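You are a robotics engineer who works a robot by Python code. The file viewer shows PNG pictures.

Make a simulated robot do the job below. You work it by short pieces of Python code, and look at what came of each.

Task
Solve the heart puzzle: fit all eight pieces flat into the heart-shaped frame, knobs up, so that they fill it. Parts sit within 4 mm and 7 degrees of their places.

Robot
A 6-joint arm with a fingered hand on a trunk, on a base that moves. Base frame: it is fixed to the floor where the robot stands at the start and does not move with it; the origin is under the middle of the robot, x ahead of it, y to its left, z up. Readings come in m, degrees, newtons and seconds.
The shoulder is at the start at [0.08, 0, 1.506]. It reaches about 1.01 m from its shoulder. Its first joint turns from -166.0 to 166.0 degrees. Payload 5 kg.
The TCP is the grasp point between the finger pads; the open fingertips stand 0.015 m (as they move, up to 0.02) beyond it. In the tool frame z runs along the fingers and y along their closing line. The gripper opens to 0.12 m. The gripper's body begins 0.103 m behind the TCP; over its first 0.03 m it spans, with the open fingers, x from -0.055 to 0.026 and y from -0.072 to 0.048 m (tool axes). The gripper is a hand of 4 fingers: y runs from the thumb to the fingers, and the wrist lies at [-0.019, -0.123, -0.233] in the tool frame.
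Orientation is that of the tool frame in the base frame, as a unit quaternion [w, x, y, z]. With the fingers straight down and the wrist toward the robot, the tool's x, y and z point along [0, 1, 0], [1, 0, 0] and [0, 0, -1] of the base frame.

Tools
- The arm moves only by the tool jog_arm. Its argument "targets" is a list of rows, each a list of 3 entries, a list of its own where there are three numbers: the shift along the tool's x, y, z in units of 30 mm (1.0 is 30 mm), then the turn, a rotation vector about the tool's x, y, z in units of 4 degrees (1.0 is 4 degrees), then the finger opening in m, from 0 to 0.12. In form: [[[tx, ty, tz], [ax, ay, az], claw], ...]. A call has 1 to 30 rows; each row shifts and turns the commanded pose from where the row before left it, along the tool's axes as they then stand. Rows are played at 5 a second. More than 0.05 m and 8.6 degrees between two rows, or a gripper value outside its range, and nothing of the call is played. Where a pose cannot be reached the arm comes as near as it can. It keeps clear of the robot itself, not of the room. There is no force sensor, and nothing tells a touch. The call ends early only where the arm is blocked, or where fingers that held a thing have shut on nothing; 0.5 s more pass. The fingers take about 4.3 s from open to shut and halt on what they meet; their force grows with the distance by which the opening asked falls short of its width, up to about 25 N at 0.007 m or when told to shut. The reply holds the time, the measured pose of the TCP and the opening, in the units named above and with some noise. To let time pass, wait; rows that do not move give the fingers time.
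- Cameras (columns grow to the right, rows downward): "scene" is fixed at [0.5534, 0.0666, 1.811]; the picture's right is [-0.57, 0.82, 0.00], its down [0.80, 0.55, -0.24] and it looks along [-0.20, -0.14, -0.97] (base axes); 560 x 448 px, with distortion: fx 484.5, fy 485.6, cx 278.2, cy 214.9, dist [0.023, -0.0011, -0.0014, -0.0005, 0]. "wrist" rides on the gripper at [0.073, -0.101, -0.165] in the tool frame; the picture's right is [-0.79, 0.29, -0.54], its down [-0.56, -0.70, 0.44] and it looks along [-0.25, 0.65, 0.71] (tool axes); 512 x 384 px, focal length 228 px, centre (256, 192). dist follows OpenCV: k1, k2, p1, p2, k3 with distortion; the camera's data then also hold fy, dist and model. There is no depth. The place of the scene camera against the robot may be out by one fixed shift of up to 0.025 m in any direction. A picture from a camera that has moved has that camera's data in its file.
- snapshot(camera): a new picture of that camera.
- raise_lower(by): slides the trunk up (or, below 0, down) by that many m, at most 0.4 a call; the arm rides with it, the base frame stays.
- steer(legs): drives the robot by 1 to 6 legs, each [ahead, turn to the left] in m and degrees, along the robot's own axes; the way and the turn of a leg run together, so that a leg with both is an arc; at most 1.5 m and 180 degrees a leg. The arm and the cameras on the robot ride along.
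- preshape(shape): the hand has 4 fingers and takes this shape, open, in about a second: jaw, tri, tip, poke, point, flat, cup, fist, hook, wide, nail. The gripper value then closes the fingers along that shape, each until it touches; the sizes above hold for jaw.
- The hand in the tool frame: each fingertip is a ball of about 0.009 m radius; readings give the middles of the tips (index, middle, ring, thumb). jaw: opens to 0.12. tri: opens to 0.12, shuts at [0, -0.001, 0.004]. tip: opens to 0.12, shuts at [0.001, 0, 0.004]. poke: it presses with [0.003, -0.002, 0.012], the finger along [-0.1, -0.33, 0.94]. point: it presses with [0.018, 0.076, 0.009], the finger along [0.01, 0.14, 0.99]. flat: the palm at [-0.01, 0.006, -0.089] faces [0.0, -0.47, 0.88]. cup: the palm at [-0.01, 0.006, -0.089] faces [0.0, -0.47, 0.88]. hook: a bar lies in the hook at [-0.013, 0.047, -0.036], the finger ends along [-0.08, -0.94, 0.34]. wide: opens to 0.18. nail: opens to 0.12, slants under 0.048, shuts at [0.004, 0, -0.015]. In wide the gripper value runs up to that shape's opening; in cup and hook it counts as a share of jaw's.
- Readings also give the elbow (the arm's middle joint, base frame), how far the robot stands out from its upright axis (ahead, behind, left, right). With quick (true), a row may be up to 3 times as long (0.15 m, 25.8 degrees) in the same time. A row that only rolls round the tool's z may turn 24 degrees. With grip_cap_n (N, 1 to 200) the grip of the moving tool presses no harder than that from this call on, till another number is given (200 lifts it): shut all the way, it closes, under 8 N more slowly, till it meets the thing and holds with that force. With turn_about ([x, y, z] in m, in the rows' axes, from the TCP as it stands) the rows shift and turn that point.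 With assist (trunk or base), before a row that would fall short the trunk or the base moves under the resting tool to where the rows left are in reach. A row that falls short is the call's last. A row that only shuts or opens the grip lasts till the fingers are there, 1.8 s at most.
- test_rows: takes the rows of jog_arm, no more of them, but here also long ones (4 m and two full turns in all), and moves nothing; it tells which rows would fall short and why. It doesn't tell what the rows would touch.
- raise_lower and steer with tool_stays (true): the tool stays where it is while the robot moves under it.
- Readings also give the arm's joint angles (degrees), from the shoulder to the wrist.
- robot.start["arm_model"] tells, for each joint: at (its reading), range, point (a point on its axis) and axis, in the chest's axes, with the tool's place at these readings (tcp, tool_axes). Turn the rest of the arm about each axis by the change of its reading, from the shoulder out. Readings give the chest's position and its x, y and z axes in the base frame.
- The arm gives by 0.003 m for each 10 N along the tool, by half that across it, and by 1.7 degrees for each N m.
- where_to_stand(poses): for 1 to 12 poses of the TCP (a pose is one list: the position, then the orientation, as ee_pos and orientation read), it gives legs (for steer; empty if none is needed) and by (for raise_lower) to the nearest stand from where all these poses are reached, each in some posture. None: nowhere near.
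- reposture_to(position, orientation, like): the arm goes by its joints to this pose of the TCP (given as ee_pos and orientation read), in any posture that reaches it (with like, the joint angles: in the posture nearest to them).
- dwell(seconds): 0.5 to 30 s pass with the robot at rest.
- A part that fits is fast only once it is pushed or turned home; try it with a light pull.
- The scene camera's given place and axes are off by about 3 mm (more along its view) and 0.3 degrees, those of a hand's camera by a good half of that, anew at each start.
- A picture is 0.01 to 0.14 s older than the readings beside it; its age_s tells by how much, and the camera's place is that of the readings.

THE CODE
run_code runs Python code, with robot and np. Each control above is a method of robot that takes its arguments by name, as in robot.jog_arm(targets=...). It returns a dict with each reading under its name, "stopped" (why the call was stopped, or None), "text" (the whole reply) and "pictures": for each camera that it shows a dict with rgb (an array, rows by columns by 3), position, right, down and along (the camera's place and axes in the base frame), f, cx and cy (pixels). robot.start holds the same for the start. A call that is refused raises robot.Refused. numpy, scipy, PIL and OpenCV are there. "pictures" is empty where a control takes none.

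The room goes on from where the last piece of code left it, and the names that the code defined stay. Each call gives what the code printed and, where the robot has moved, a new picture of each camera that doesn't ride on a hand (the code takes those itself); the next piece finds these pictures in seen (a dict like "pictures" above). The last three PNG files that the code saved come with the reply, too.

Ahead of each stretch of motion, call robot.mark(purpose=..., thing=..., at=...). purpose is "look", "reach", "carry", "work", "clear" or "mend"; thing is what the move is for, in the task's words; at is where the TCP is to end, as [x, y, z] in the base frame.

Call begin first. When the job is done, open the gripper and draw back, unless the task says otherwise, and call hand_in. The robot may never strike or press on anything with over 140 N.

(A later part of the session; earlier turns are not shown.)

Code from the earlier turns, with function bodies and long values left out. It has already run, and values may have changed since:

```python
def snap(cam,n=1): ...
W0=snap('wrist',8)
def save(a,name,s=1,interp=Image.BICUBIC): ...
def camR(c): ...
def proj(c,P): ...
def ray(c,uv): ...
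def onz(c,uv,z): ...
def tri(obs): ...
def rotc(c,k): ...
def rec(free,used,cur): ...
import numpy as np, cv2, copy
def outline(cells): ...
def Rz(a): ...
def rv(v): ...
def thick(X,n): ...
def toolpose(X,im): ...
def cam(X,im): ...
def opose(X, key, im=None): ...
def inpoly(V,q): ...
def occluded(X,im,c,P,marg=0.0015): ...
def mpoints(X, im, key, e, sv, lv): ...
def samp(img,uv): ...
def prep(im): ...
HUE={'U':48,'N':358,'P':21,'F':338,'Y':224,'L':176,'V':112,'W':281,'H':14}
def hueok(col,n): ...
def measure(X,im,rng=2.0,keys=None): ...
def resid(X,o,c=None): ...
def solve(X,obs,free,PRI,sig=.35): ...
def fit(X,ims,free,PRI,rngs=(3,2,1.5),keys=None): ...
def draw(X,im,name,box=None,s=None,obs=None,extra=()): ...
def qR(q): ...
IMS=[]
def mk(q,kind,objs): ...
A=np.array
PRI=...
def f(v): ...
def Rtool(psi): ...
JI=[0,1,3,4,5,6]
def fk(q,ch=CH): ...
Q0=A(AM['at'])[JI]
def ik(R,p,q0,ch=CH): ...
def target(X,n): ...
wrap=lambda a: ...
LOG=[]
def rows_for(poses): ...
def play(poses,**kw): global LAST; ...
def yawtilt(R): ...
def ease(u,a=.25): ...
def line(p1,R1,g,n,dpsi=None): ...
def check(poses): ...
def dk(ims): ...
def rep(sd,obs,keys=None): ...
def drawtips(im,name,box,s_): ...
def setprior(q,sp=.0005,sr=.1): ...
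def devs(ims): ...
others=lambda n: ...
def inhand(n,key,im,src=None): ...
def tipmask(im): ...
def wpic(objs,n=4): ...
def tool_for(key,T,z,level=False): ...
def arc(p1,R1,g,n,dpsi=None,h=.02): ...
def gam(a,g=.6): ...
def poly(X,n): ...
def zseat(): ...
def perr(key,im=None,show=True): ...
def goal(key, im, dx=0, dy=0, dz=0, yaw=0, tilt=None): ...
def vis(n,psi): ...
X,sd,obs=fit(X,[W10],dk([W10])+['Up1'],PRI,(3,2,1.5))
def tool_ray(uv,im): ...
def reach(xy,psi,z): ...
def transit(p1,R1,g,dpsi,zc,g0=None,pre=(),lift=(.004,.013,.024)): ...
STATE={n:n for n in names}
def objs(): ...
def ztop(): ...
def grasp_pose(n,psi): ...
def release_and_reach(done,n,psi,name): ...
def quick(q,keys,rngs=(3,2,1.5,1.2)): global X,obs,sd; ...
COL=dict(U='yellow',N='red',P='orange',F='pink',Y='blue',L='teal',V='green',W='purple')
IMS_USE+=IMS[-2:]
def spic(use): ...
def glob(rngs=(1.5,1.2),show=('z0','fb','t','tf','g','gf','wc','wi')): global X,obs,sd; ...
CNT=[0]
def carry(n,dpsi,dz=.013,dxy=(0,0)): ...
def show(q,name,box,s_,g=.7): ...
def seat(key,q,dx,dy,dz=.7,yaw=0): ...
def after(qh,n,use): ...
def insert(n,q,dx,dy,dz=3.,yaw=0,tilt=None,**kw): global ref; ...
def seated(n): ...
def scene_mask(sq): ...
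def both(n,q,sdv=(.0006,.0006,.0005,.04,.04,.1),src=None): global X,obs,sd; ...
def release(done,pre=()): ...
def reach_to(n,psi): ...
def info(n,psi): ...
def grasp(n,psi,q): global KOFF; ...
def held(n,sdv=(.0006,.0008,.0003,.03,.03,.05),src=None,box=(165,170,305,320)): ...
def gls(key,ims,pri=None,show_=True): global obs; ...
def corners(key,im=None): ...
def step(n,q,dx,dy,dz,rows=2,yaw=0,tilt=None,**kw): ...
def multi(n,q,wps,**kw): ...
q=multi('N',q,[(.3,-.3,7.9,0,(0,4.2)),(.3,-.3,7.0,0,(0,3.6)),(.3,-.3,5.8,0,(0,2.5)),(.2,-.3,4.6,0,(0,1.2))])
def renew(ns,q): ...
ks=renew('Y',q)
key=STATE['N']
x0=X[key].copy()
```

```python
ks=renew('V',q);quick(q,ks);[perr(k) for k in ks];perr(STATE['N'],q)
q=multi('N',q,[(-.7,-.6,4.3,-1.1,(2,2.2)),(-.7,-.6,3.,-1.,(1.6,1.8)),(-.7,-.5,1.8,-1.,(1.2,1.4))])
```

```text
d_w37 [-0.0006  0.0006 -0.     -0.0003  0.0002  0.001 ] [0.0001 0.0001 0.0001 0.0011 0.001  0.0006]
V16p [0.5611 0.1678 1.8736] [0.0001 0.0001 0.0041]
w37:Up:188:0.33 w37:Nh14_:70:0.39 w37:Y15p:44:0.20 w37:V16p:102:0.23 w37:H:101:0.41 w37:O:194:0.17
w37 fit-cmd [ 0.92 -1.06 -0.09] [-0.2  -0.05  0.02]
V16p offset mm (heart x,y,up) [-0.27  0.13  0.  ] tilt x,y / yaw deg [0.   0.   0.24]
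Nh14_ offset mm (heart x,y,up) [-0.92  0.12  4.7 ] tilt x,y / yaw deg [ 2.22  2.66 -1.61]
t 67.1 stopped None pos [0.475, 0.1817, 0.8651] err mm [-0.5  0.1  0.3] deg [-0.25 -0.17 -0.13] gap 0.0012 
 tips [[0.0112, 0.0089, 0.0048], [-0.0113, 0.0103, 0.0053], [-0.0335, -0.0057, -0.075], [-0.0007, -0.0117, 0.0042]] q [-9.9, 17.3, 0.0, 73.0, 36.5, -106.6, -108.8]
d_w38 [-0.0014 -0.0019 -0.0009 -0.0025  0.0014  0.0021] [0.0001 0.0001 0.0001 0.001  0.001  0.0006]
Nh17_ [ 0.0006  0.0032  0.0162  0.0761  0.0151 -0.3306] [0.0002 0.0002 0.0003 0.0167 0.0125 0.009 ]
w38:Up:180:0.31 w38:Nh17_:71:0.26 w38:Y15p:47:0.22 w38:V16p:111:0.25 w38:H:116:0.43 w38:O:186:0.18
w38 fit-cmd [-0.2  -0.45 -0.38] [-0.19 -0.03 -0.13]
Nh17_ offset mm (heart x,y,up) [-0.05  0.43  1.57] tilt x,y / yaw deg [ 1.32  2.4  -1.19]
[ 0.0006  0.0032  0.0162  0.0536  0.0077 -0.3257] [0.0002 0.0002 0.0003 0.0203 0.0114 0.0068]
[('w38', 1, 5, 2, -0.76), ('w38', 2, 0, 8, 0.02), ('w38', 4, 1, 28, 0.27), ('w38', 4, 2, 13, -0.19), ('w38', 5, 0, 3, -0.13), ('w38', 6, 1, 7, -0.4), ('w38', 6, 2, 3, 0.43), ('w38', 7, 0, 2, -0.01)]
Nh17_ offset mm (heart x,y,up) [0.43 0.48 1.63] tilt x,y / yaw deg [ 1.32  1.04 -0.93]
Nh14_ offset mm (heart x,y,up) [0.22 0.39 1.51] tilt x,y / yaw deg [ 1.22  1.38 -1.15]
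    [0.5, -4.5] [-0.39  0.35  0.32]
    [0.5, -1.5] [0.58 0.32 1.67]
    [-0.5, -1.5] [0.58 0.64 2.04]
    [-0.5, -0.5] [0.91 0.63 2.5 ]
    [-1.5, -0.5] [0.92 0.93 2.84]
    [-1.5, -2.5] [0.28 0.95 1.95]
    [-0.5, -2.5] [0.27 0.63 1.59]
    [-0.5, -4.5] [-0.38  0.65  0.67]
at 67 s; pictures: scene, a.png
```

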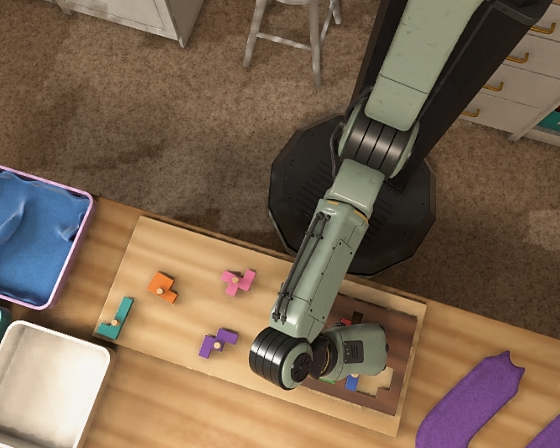

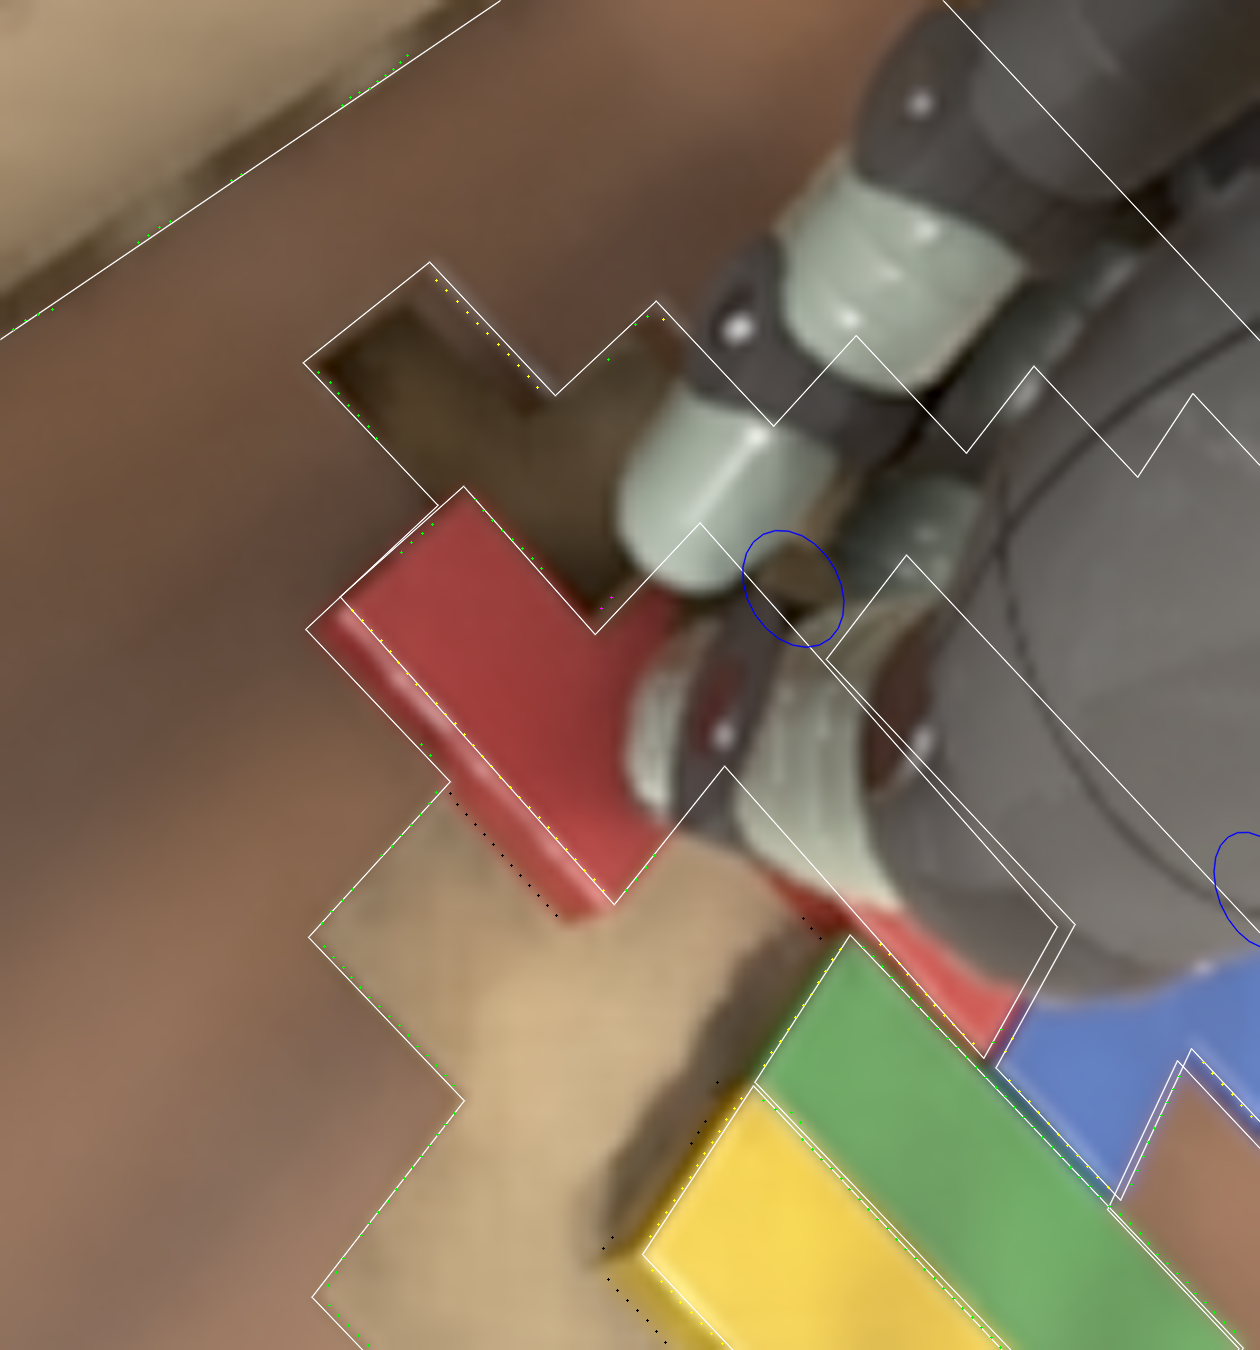

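```python
q=release('N',[(*goal(STATE['N'],q,0.,0.1,0.8,-.2,(.5,.5)),0.)])
```

```text
t 67.6 stopped None pos [0.4755, 0.1807, 0.8645] err mm [-0.2 -0.3  0.6] deg [-0.06  0.15 -0.41] gap 0.0012 
 tips [[0.0112, 0.0089, 0.0048], [-0.0113, 0.0103, 0.0053], [-0.0335, -0.0057, -0.075], [-0.0007, -0.0117, 0.0042]] q [-9.5, 17.2, 0.0, 72.9, 37.0, -106.5, -110.1]
t 69.0 stopped None pos [0.4756, 0.1806, 0.8646] err mm [-0.1 -0.4  0.7] deg [-0.01  0.03  0.1 ] gap 0.0111 
 tips [[0.0106, 0.0146, 0.0049], [-0.0104, 0.0152, 0.0051], [-0.0331, -0.0084, -0.0688], [0.0002, -0.0159, 0.004]] q [-9.6, 17.3, 0.0, 72.7, 36.9, -106.6, -110.5]
d_w39 [-0.0004  0.0001 -0.0013 -0.001   0.      0.0013] [0.0001 0.0001 0.0001 0.001  0.001  0.0006]
Np [0.4734 0.1825 3.4401] [0.0004 0.0002 0.0108]
w39:Up:182:0.30 w39:Np:61:0.48 w39:Y15p:14:0.17 w39:V16p:81:0.26 w39:H:103:0.44 w39:O:168:0.16
w39 fit-cmd [ 0.42 -0.42 -0.36] [0.01 0.04 0.17]
Np offset mm (heart x,y,up) [-0.46 -0.31  0.  ] tilt x,y / yaw deg [ 0.    0.   -0.01]
at 69 s; pictures: scene, a.png
```

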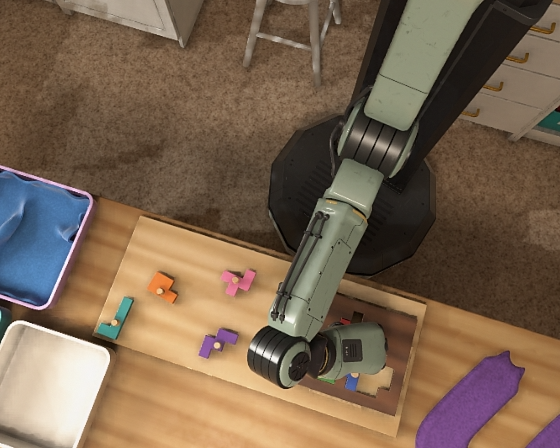

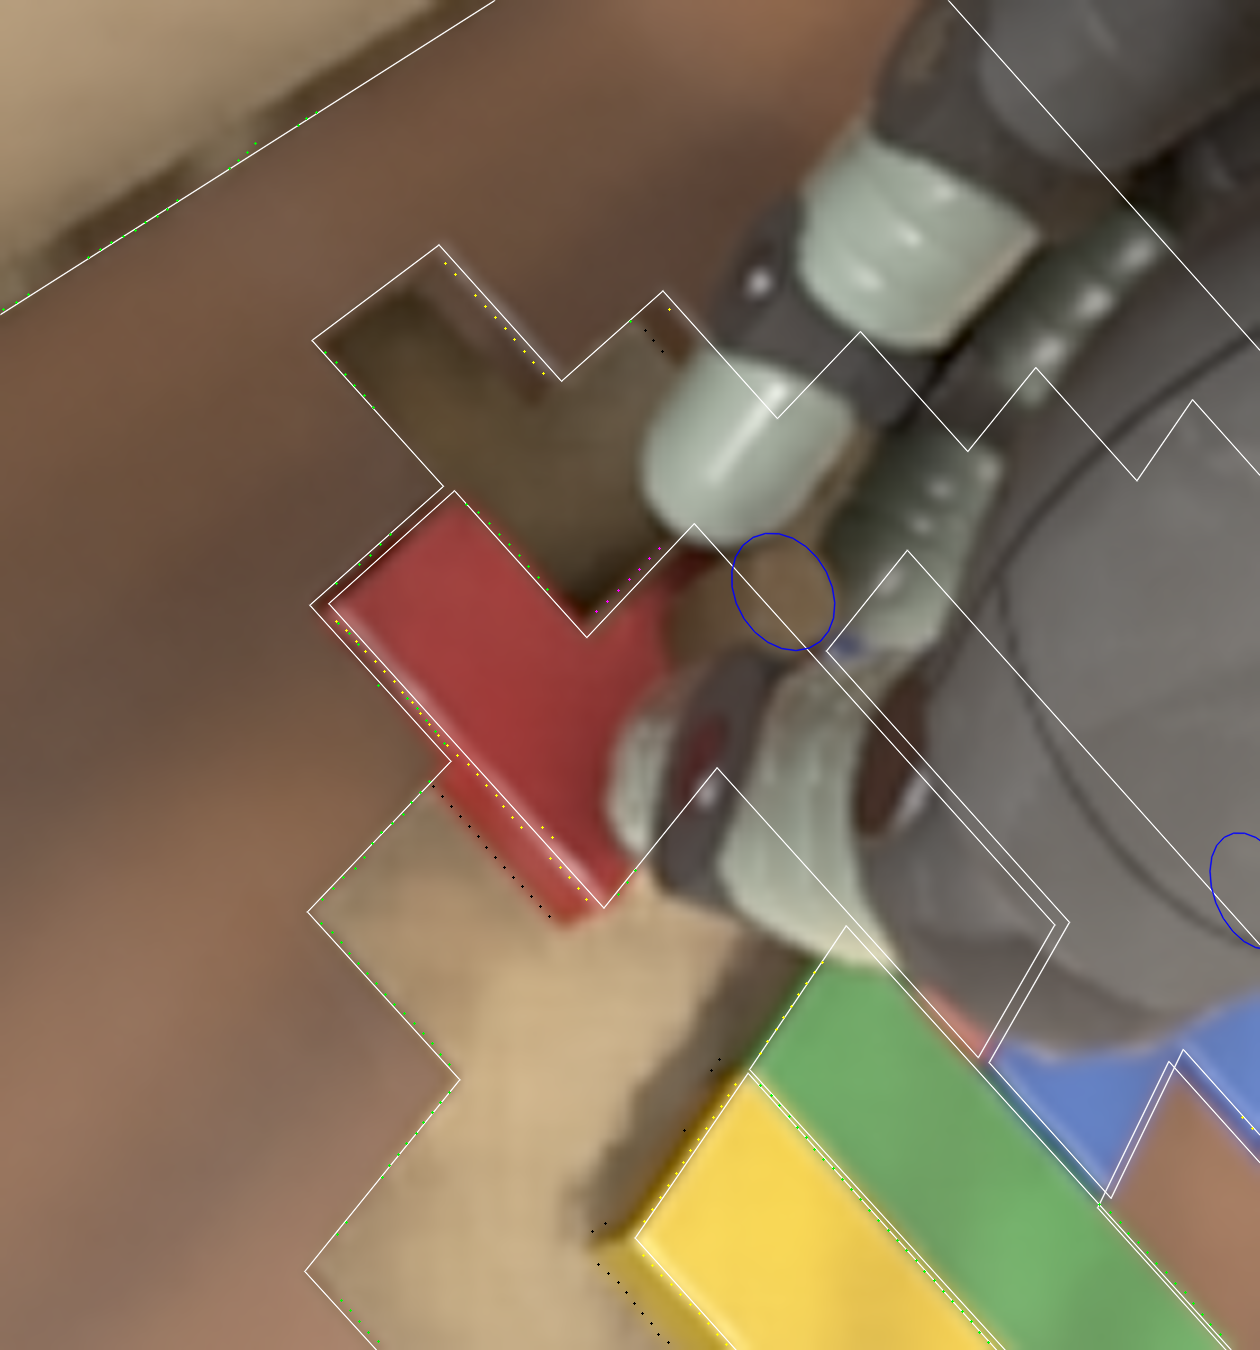

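```python
IMS_USE.append(IMS[-2]);renew('U',IMS[-1])
qh=reach_to('W',-22)
```

```text
t 74.5 stopped None pos [0.6256, -0.0183, 0.8807] err mm [-0.4 -0.7 -0. ] deg [ 0.22 -0.13 -0.27] gap 0.0217 
 tips [[0.0105, 0.0217, 0.005], [-0.0109, 0.0196, 0.0049], [-0.033, -0.0081, -0.066], [0.0011, -0.0218, 0.0041]] q [-1.3, 6.1, 0.0, 91.7, -15.3, -64.0, 26.2]
d_w40 [-0.0008 -0.0002  0.0013 -0.001  -0.0006 -0.0003] [0.0001 0.0001 0.0002 0.0013 0.0015 0.0006]
W [ 0.6275 -0.0179  1.8496] [0.0002 0.0002 0.0062]
w40:U18p:96:0.28 w40:P:40:0.28 w40:F:73:0.23 w40:W:116:0.29 w40:H:40:0.36
w40 fit-cmd [ 0.01 -0.1   0.05] [ 0.23 -0.06 -0.17]
{'z0': [832.6], 'fb': [5.66], 't': [8.75], 'tf': [6.6], 'g': [0.57], 'gf': [0.26], 'wc': [-0.62, -1.33, 1.33, 0.21, -1.75, 1.15], 'wi': [-1.79, 1.28, 4.87, -0.34]}
U18p offset mm (heart x,y,up) [0.05 0.3  0.  ] tilt x,y / yaw deg [ 0.    0.   -0.02]
Np offset mm (heart x,y,up) [-0.73 -0.67  0.  ] tilt x,y / yaw deg [ 0.    0.   -0.52]
Y15p offset mm (heart x,y,up) [ 0.11 -0.56  0.  ] tilt x,y / yaw deg [ 0.    0.   -0.24]
V16p offset mm (heart x,y,up) [-0.22  0.14  0.  ] tilt x,y / yaw deg [0.   0.   0.36]
W [ 0.6272 -0.0178  1.8503] [0.0001 0.0001 0.0014]
w40:U18p:96:0.21 w40:P:39:0.23 w40:F:73:0.21 w40:W:117:0.32 w40:H:40:0.32 s41:U18p:72:0.30 s41:Np:65:0.36 s41:P:24:0.23 s41:F:12:0.44 s41:Y15p:76:0.30 s41:L:70:0.29 s41:V16p:66:0.38 s41:H:80:0.30 s41:O:242:0.24
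w40 fit-cmd [-0.03 -0.2  -0.09] [ 0.19 -0.06 -0.2 ]
at 75 s; pictures: scene, a.png, b.png
```

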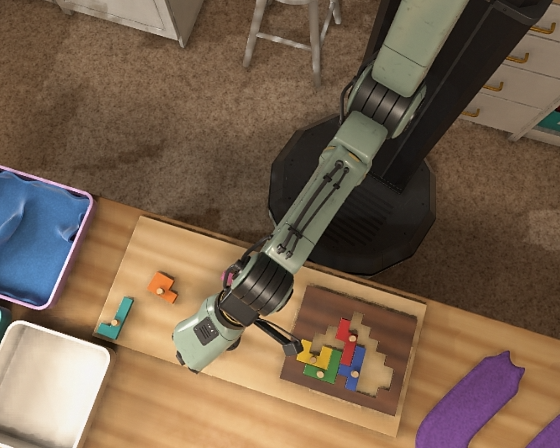

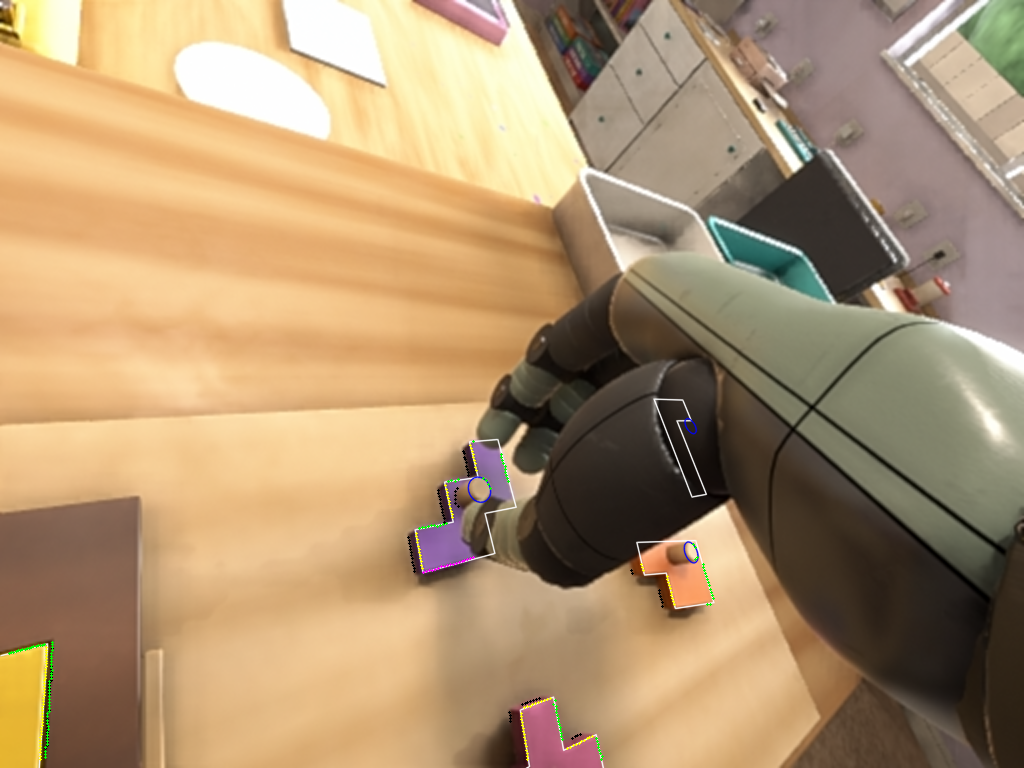

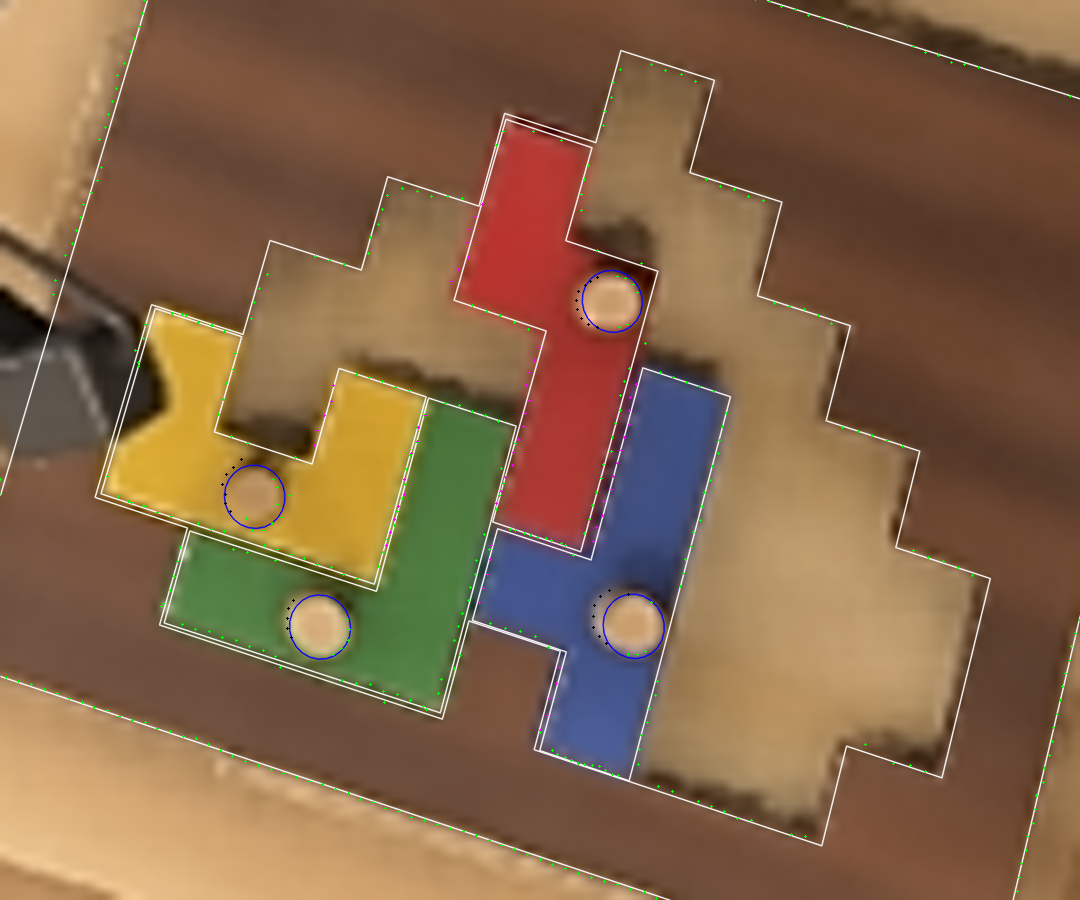

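```python
qs=[];qq=Q0.copy()
for c_,r_ in LOG:
    qq,e=ik(c_['R'],c_['p'],A(r_['joint angles'])[JI],A(r_['chest position']));qs.append(qq)
for q_ in IMS:
    if q_['kind']!='wrist' or q_ is W0: continue
    i=[j for j,(c_,r_) in enumerate(LOG) if r_ is q_['rd']][0];R,p=toolpose(X,q_);ch=A(q_['rd']['chest position'])
    qa,_=ik(R,p,qs[i],ch);print(q_['id'],'dq',(qs[i]-qs[i-1]).round(1),'err',(qa-qs[i]).round(2),ch)
```

```text
w2 dq [ 38.2  -0.   15.7  12.2 -12.6 -21.1] err [ 0.07  0.14 -0.05  0.16 -0.3  -0.13] [-0.0002 -0.0008  1.5049]
w3 dq [-13.8  -1.9 -10.7 -21.7   3.4  38.4] err [ 0.18 -0.04  0.06  0.17  0.19 -0.13] [ 0.0001 -0.0008  1.5049]
w4 dq [-0.5 -0.6 -5.5 -1.1  5.3  3.3] err [ 0.2  -0.06  0.21  0.33  0.1  -0.4 ] [-0.0001 -0.0008  1.5049]
w5 dq [ 0.  -0.  -0.2 -0.   0.2  0.1] err [ 0.14 -0.    0.16  0.18  0.01 -0.26] [ 0.     -0.0008  1.5049]
w6 dq [ 0.   0.   5.   0.8 -4.5 -2.3] err [ 0.11 -0.01  0.4   0.2  -0.28 -0.35] [ 0.     -0.0008  1.5049]
w7 dq [ -24.4   11.   -14.2   62.3  -21.4 -128.4] err [ 0.02  0.33 -0.35 -0.11 -0.26  0.09] [ 0.0001 -0.0008  1.5049]
w8 dq [-0.6  0.6 -4.  -0.1  2.5 -2.2] err [ 0.13  0.05  0.05  0.1  -0.12 -0.28] [ 0.     -0.0007  1.5049]
w9 dq [ 0.   0.1 -1.2 -0.   0.8 -0.8] err [ 0.12 -0.08  0.23  0.1  -0.19  0.05] [ 0.     -0.0007  1.5049]
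w10 dq [ 0.1  0.4 -1.   0.   0.2 -0.9] err [ 0.12 -0.07  0.4   0.16 -0.35  0.19] [-0.0002 -0.0007  1.505 ]
w11 dq [ 0.1 -0.   0.3  0.  -0.3  0.1] err [ 0.21 -0.08  0.24  0.14 -0.24 -0.02] [ 0.     -0.0005  1.5049]
w12 dq [-0.  0. -0. -0.  0.  0.] err [ 0.15 -0.09  0.29  0.02 -0.22  0.03] [-0.0001 -0.0007  1.5049]
w13 dq [ 11.2  -0.8   4.4 -48.2  30.6 106.6] err [ 0.19  0.05  0.23  0.24 -0.35 -0.16] [ 0.     -0.0008  1.5049]
w15 dq [-0.1  0.4 -4.8 -0.7  4.3  1.2] err [ 0.1   0.01  0.41  0.27 -0.44 -0.31] [-0.0003 -0.0007  1.5049]
w16 dq [-32.7 -14.2  21.6  -5.9  -9.9  10.1] err [-0.02 -0.07  0.14 -0.08 -0.08  0.17] [-0.0001 -0.0007  1.5049]
w17 dq [ 0.7 -0.1 -0.3  1.3  1.1 -2.3] err [ 0.18 -0.06  0.14  0.26 -0.04 -0.15] [ 0.     -0.0006  1.5049]
w18 dq [-0.1 -0.  -1.2 -0.3  1.1  0.6] err [ 0.25 -0.08  0.19  0.3   0.01 -0.35] [-0.0001 -0.0006  1.5049]
w19 dq [0. 0. 0. 0. 0. 0.] err [ 0.38 -0.07  0.22  0.55  0.01 -0.62] [ 0.     -0.0006  1.5049]
w20 dq [  5.7   3.5  -1.1 -20.5 -41.6  66.5] err [ 0.19 -0.01  0.07  0.15  0.1  -0.14] [-0.0001 -0.0007  1.5049]
w22 dq [-0.1  0.  -4.2  0.6  3.3  2.7] err [ 0.18 -0.1   0.33  0.09  0.   -0.31] [-0.0002 -0.0007  1.5049]
w23 dq [   5.5   16.   -18.8   73.4    4.2 -194.7] err [ 0.03 -0.08  0.18 -0.15  0.06  0.09] [ 0.0001 -0.0006  1.5049]
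w24 dq [-0.2  1.  -2.8 -0.3  0.3 -2.8] err [ 0.08  0.02  0.09 -0.11  0.04  0.03] [ 0.0001 -0.0005  1.5049]
w25 dq [ 0.1  0.1 -0.7 -0.   0.4 -0.4] err [ 0.01 -0.12  0.33 -0.12  0.03  0.15] [-0.0001 -0.0007  1.5049]
w27 dq [-0. -0.  0.  0. -0.  0.] err [-0.02 -0.06  0.2  -0.14  0.12  0.14] [ 0.     -0.0006  1.5049]
w28 dq [ 47.5 -14.9  23.8  -0.    6.   23. ] err [ 0.16  0.15 -0.04  0.09 -0.29  0.05] [ 0.     -0.0008  1.505 ]
w30 dq [-0.2  0.1 -4.4  0.   3.5 -2.4] err [ 0.15 -0.03  0.39 -0.06 -0.3   0.03] [-0.0005 -0.0007  1.5049]
w31 dq [-46.4  10.5 -10.9  -2.3 -22.8 -32.2] err [ 0.07  0.15 -0.4   0.1   0.16 -0.25] [ 0.     -0.0007  1.505 ]
w33 dq [ 0.9  1.4 -3.4  1.5 -0.5  0.6] err [-0.06  0.04 -0.09 -0.15  0.16 -0.06] [-0.0001 -0.0006  1.5049]
w34 dq [-0.   0.4 -1.7 -0.3  1.1 -0.8] err [-0.03 -0.24  0.94 -0.09 -0.23  0.15] [-0.0016 -0.001   1.5057]
w35 dq [ 0.1 -0.4  1.6  0.2 -1.1  0.7] err [-0.03 -0.07  0.17 -0.22  0.09 -0.11] [-0.      0.0001  1.5055]
w36 dq [-1.  -1.6  3.1 -2.1  2.5  6. ] err [ 0.13  0.17 -0.36  0.05 -0.1  -0.21] [0.0001 0.0001 1.5055]
w37 dq [ 1.3  0.6 -2.4  2.4  0.4 -2. ] err [ 0.04  0.11 -0.11 -0.22 -0.03 -0.06] [0.0001 0.     1.5055]
w38 dq [ 0.6 -0.2 -0.4  0.8  0.5 -1.9] err [-0.03 -0.09  0.16 -0.13  0.04  0.18] [-0.0001  0.      1.5055]
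w39 dq [ 0. -0.  0.  0. -0.  0.] err [ 0.06  0.12 -0.23 -0.01 -0.06 -0.24] [-0.      0.0001  1.5055]
w40 dq [  8.2 -11.   18.8 -52.3  42.5 136.4] err [ 0.08 -0.03  0.01  0.09  0.04  0.18] [0.0002 0.     1.5055]
at 75 s; pictures: none, as the robot has not moved
```

```python
qg=grasp('W',-22,qh)
```

```text
t 77.0 stopped None pos [0.6255, -0.0187, 0.8578] err mm [-0.5 -1.7  1.6] deg [ 0.32 -0.06 -0.17] gap 0.0 
 tips [[0.0119, 0.0082, 0.0052], [-0.0107, 0.0088, 0.0039], [-0.0335, -0.0084, -0.0715], [-0.0001, -0.0113, 0.0036]] q [-1.3, 6.2, 0.0, 87.8, -15.9, -60.2, 27.4]
d_w42 [-0.0007 -0.0009 -0.0012  0.0005 -0.      0.0005] [0.0001 0.0001 0.0002 0.0012 0.0015 0.0006]
Wb [ 0.6286 -0.0178  1.8651] [0.0003 0.0003 0.0131]
w42:U18p:54:0.28 w42:P:48:0.17 w42:F:72:0.21 w42:Wb:60:0.43 w42:H:43:0.15
w42 fit-cmd [-0.32 -0.23  1.65] [ 0.24 -0.15 -0.14]
{'z0': [832.63], 'fb': [5.64], 't': [8.78], 'tf': [6.62], 'g': [0.57], 'gf': [0.27], 'wc': [-0.62, -1.35, 1.34, 0.24, -1.72, 1.12], 'wi': [-1.8, 1.03, 5.05, -0.35]}
U18p offset mm (heart x,y,up) [0.12 0.29 0.  ] tilt x,y / yaw deg [0.   0.   0.03]
Np offset mm (heart x,y,up) [-0.74 -0.75  0.  ] tilt x,y / yaw deg [ 0.    0.   -0.67]
Y15p offset mm (heart x,y,up) [ 0.12 -0.55  0.  ] tilt x,y / yaw deg [ 0.    0.   -0.24]
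V16p offset mm (heart x,y,up) [-0.2   0.14  0.  ] tilt x,y / yaw deg [0.   0.   0.38]
moved on closing [ 1.49 -0.01  0.89]
in hand [0.0006 0.003  0.0165 0.     0.     0.6812] U was [-0.0001  0.0012  0.0159  0.0223 -0.0146  1.8583]
at 77 s; pictures: scene, a.png
```

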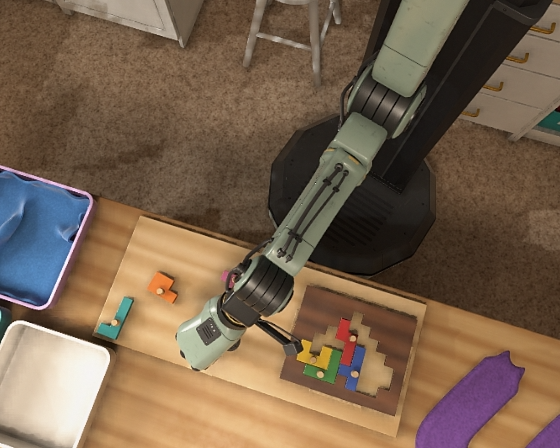

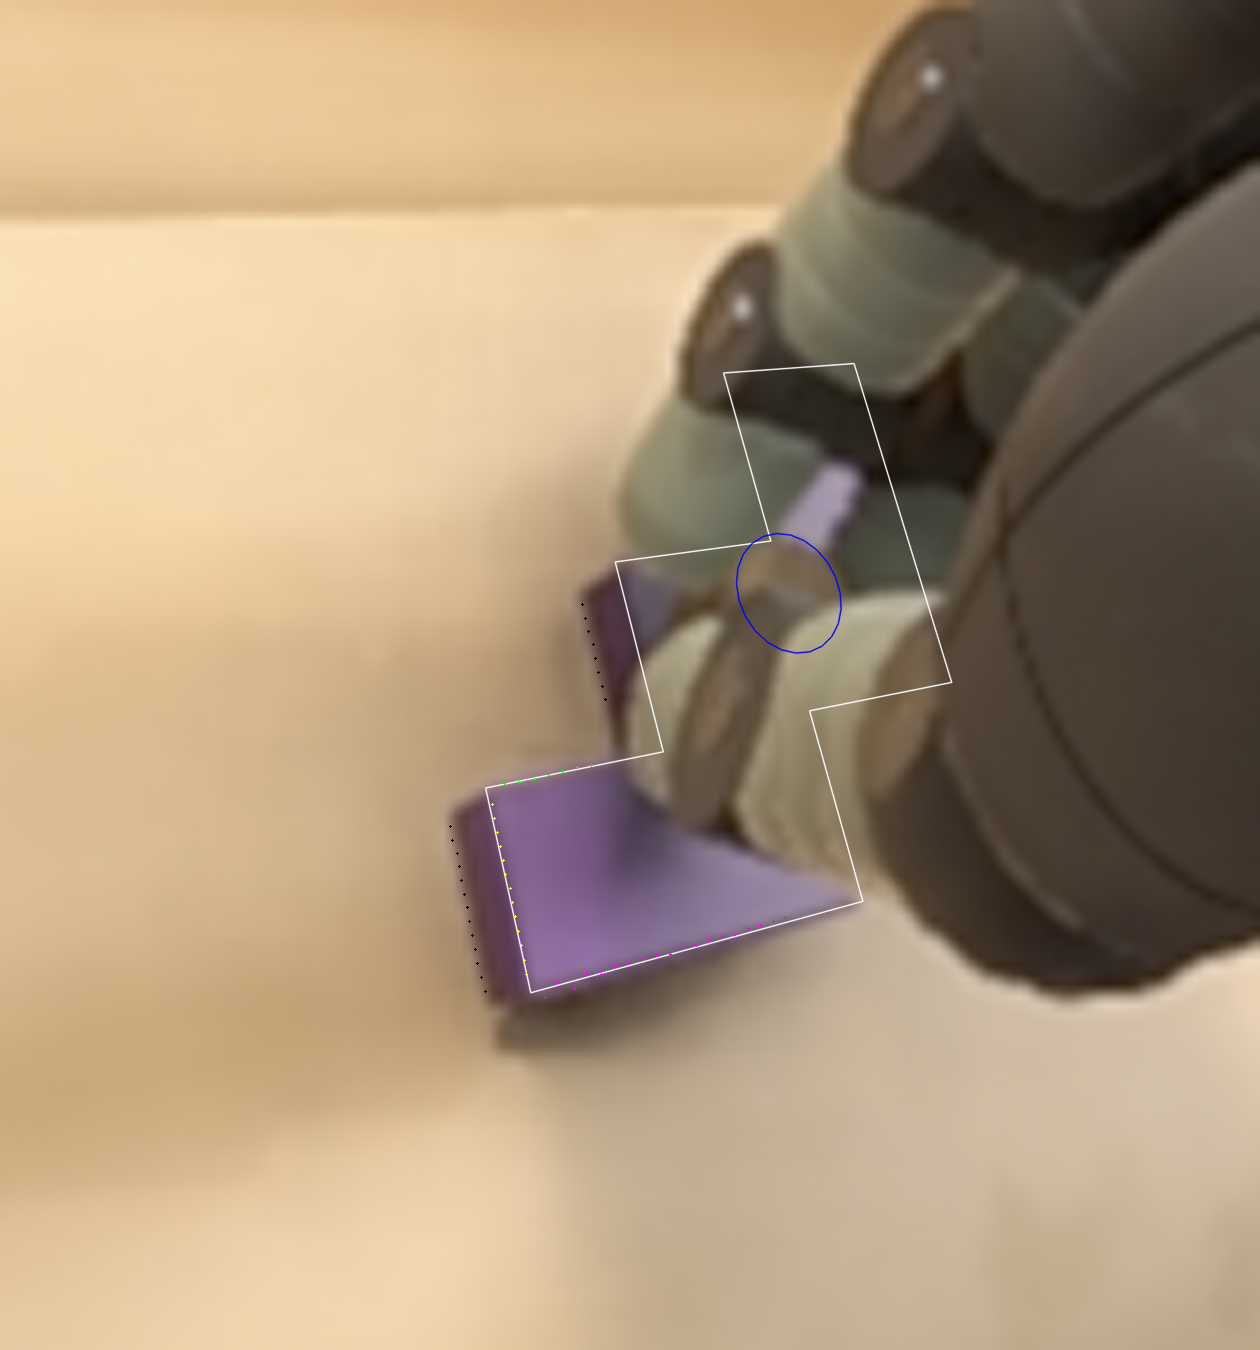

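```python
def carry(n,dpsi,dz=.013,dxy=(0,0),tilt=(0,0)):
    T=target(X,n);pe,R1=tool_for(n+'h',T,zseat());robot.mark(purpose='carry',thing=f'{COL[n]} puzzle piece',at=[float(x) for x in pe])
    RH=Rz(X['H'][2]);dR=rv(RH@np.radians([*tilt,0]));pb=np.r_[T[:2],zseat()-X['t'][0]]
    P=transit(pb+dR@(pe-pb)+RH@[dxy[0],dxy[1],dz]+[-.0003,.0005,-.0002],dR@R1,0.,dpsi,pe[2]+.036,lift=(.003,.013,.027))
    t=robot.test_rows(targets=rows_for(P))['text'];assert t.startswith('every row'),t
    play(P);q=held(n);IMS_USE.append(q);gls(STATE[n],[q]);corners(STATE[n],q);return q
q=carry('W',91,dz=.0135,dxy=(-.0005,-.0005),tilt=(0,3))
sq=both('W',q,sdv=(.0006,.0008,.0004,.03,.03,.05));gls(STATE['W'],[q,sq]);corners(STATE['W'],q)
```

```text
t 81.1 stopped None pos [0.4468, 0.1949, 0.8763] err mm [-0.5  0.3 -0.7] deg [-0.25 -0.15 -0.08] gap 0.0002 
 tips [[0.0121, 0.0087, 0.0055], [-0.012, 0.0077, 0.0038], [-0.0327, -0.0049, -0.0774], [-0.0008, -0.0099, 0.0032]] q [-14.5, -5.1, 0.0, 104.6, 26.6, -77.2, -55.0]
d_w43 [-0.0007 -0.0001 -0.0008  0.0012 -0.001   0.0017] [0.0001 0.0001 0.0001 0.0013 0.001  0.0009]
Wh19_ [ 0.0011  0.0024  0.0166 -0.008   0.0166  0.5919] [0.0005 0.0006 0.0003 0.0271 0.0273 0.0212]
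w43:U18p:131:0.30 w43:Np:44:0.46 w43:V16p:15:0.09 w43:Wh19_:14:0.51 w43:H:85:0.25 w43:O:144:0.22
w43 fit-cmd [-0.57  0.03 -1.36] [-0.27 -0.31  0.09]
Wh19_ offset mm (heart x,y,up) [ 0.32  1.02 11.85] tilt x,y / yaw deg [ 0.13  2.4  -5.05]
[ 0.0013  0.0022  0.0166 -0.0093  0.0137  0.609 ] [0.0004 0.0005 0.0003 0.0257 0.0262 0.019 ]
[('w43', 3, 2, 3, 0.15), ('w43', 5, 2, 7, -0.44), ('w43', 6, 5, 1, 0.02)]
Wh19_ offset mm (heart x,y,up) [ 0.28  1.3  11.83] tilt x,y / yaw deg [-0.03  2.44 -4.06]
    [2.5, -2.5] [-1.9  -0.7  10.64]
    [2.5, -1.5] [-0.56 -0.75 10.6 ]
    [1.5, -1.5] [-0.5   0.66 11.45]
    [1.5, -0.5] [ 0.92  0.61 11.41]
    [0.5, -0.5] [ 0.98  2.02 12.26]
    [0.5, 0.5] [ 2.4   1.97 12.22]
    [-0.5, 0.5] [ 2.46  3.31 13.02]
    [-0.5, -1.5] [-0.28  3.4  13.1 ]
    [0.5, -1.5] [-0.35  1.99 12.25]
    [0.5, -2.5] [-1.76  2.04 12.29]
Wh20_ [ 0.0011  0.0024  0.0167 -0.008   0.0165  0.5913] [0.0005 0.0006 0.0004 0.0271 0.0273 0.0212]
w43:Wh20_:14:0.50
Wh20_ offset mm (heart x,y,up) [ 0.31  1.02 11.8 ] tilt x,y / yaw deg [ 0.12  2.41 -5.08]
[ 0.0013  0.0022  0.0167 -0.0116  0.0063  0.6107] [0.0004 0.0005 0.0004 0.0257 0.0261 0.019 ]
[('w43', 3, 2, 4, 0.37), ('w43', 5, 2, 7, -0.44), ('w43', 6, 5, 1, 0.02)]
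Wh20_ offset mm (heart x,y,up) [ 0.23  1.13 11.78] tilt x,y / yaw deg [-0.45  2.59 -3.95]
    [2.5, -2.5] [-1.89 -0.83 10.73]
    [2.5, -1.5] [-0.6  -0.88 10.56]
    [1.5, -1.5] [-0.53  0.5  11.46]
    [1.5, -0.5] [ 0.85  0.46 11.27]
    [0.5, -0.5] [ 0.91  1.84 12.17]
    [0.5, 0.5] [ 2.29  1.79 11.98]
    [-0.5, 0.5] [ 2.35  3.09 12.83]
    [-0.5, -1.5] [-0.32  3.18 13.19]
    [0.5, -1.5] [-0.38  1.8  12.29]
    [0.5, -2.5] [-1.76  1.85 12.48]
at 81 s; pictures: scene, b.png, a.png
```

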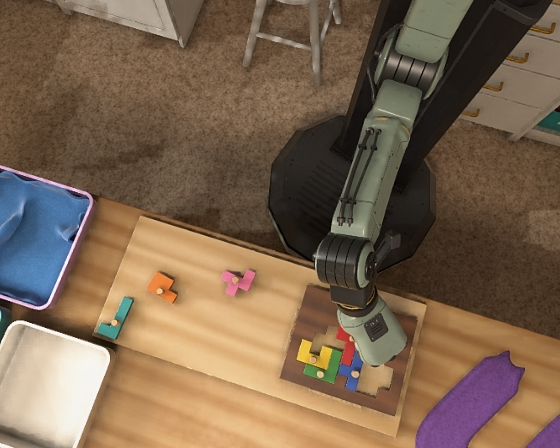

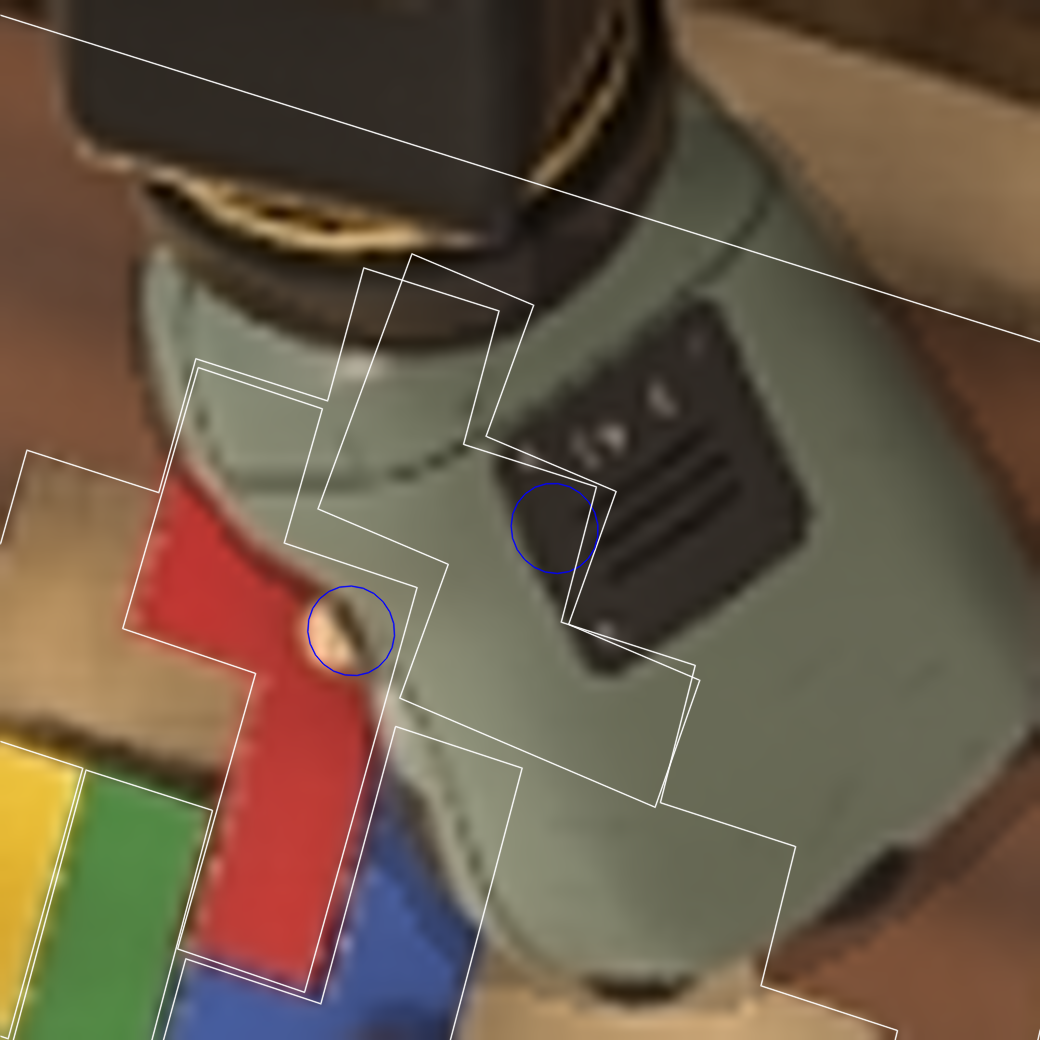

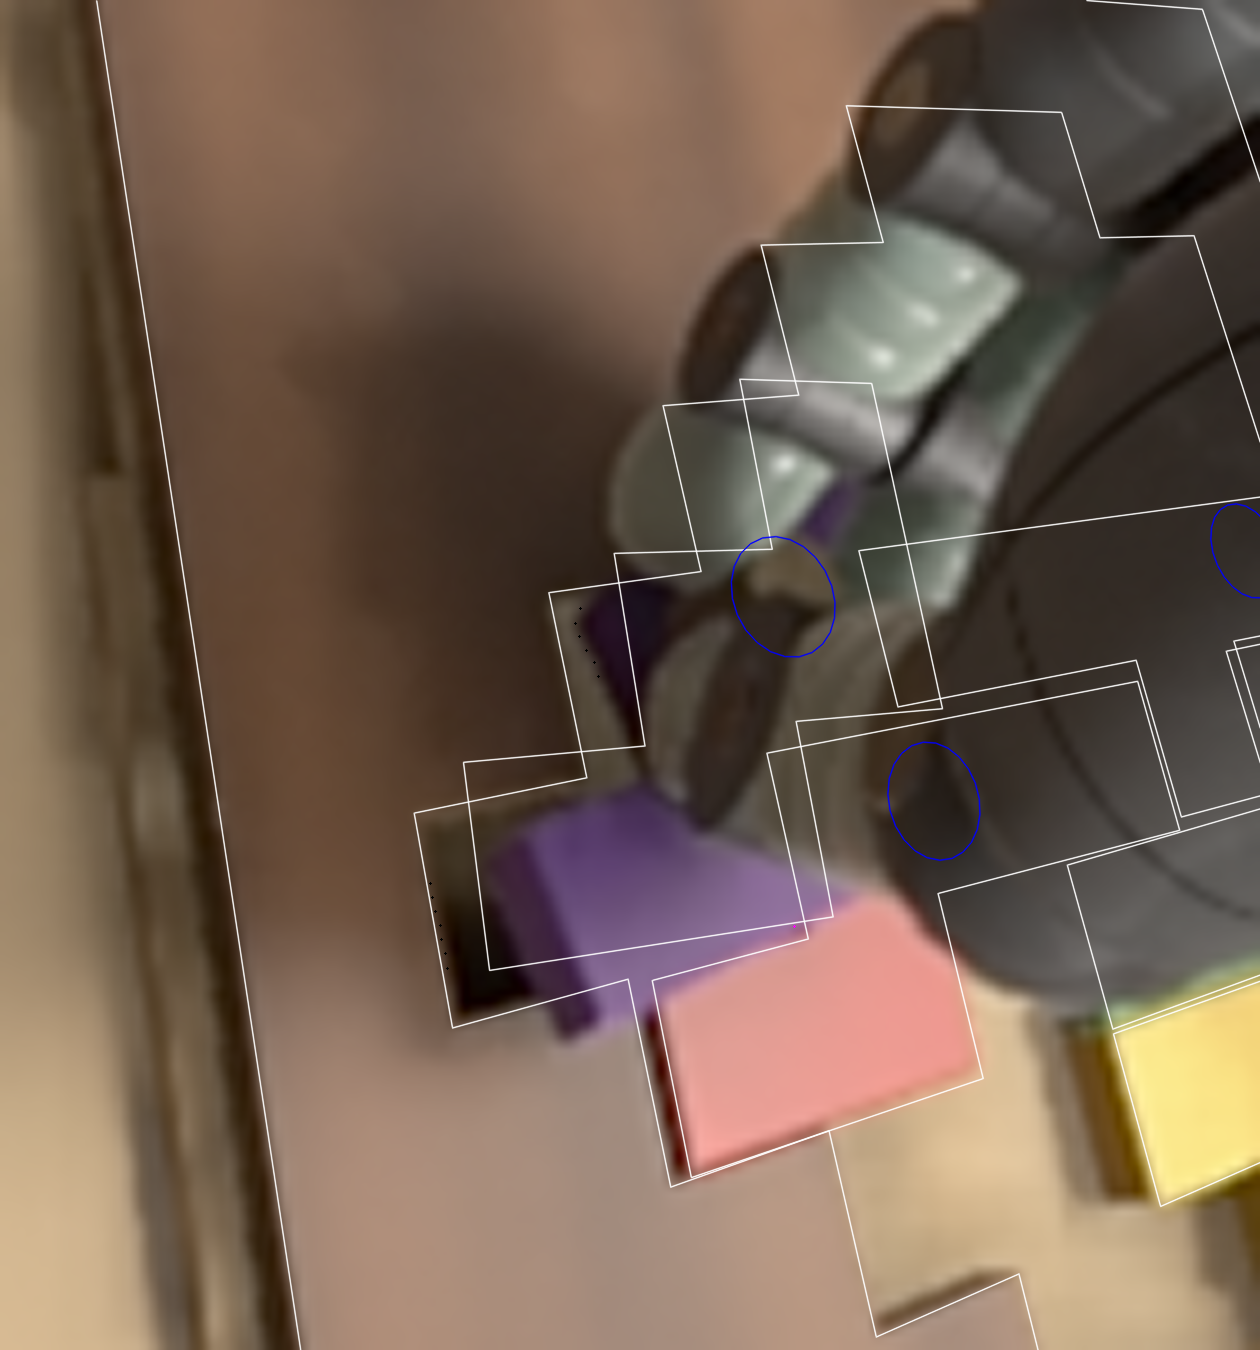

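```python
def search(key,q):
    n=key[0];x0=PRI[key][0].copy();h=cv2.cvtColor((np.clip(q['rgb'],1,255)/255).astype(np.float32),cv2.COLOR_RGB2HSV)
    m=(np.abs((h[...,0]-HUE[n]+180)%360-180)<{'P':8,'F':12}.get(n,25))&(h[...,1]>{'P':.55}.get(n,.18))&~q['mask'];best=[]
    for a in np.radians(np.arange(-25,25.1,.5)):
        X[key]=x0+[0,0,0,0,0,a];V=poly(X,n);E=np.arange(len(V));mm=np.zeros((384,512),np.uint8)
        for l in np.linspace(0,1,5): cv2.fillPoly(mm,[np.round((proj(cam(X,q),mpoints(X,q,key,E,E*0.,E*0+l))-.5)*16).astype(np.int32)],1,8,4)
        mm=(mm>0)&~q['mask'];best.append(((mm&m).sum()-(mm&~m).sum(),a))
    a=max(best)[1];print('search yaw',np.degrees(a),max(best)[0]);X[key]=x0+[0,0,0,0,0,a];PRI[key]=(X[key].copy(),PRI[key][1])
key=STATE['W'];search(key,q);quick(q,[key],(2.5,2,1.5));gls(key,[q]);corners(key,q);show(q,'a.png',(195,205,285,305),13)
```

```text
search yaw 11.0 245
d_w43 [-0.0007 -0.0002 -0.0008  0.0013 -0.0009  0.0019] [0.0001 0.0001 0.0001 0.0013 0.001  0.0009]
Wh20_ [ 0.0004  0.0033  0.0164  0.0286 -0.0031  0.8604] [0.0004 0.0002 0.0004 0.0192 0.0246 0.0147]
w43:U18p:131:0.29 w43:Np:38:0.41 w43:V16p:15:0.09 w43:Wh20_:41:0.34 w43:H:87:0.28 w43:O:144:0.22
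w43 fit-cmd [-0.56 -0.01 -1.35] [-0.26 -0.3   0.1 ]
[ 0.0005  0.0033  0.0164  0.041  -0.0174  0.8465] [0.0003 0.0002 0.0004 0.0191 0.0216 0.0084]
[('w43', 3, 2, 7, -0.02), ('w43', 4, 0, 5, -0.28), ('w43', 5, 1, 13, 0.18), ('w43', 5, 2, 3, -0.02), ('w43', 6, 0, 13, -0.25)]
Wh20_ offset mm (heart x,y,up) [-0.53  0.03 12.13] tilt x,y / yaw deg [0.97 5.74 9.54]
    [2.5, -2.5] [3.76 5.33 8.51]
    [2.5, -1.5] [0.66 5.07 8.98]
    [1.5, -1.5] [ 1.04  1.75 10.94]
    [1.5, -0.5] [-2.25  1.47 11.44]
    [0.5, -0.5] [-1.88 -1.85 13.4 ]
    [0.5, 0.5] [-5.17 -2.13 13.9 ]
    [-0.5, 0.5] [-4.81 -5.26 15.75]
    [-0.5, -1.5] [ 1.58 -4.72 14.78]
    [0.5, -1.5] [ 1.2  -1.4  12.82]
    [0.5, -2.5] [ 4.49 -1.12 12.31]
at 81 s; pictures: a.png
```

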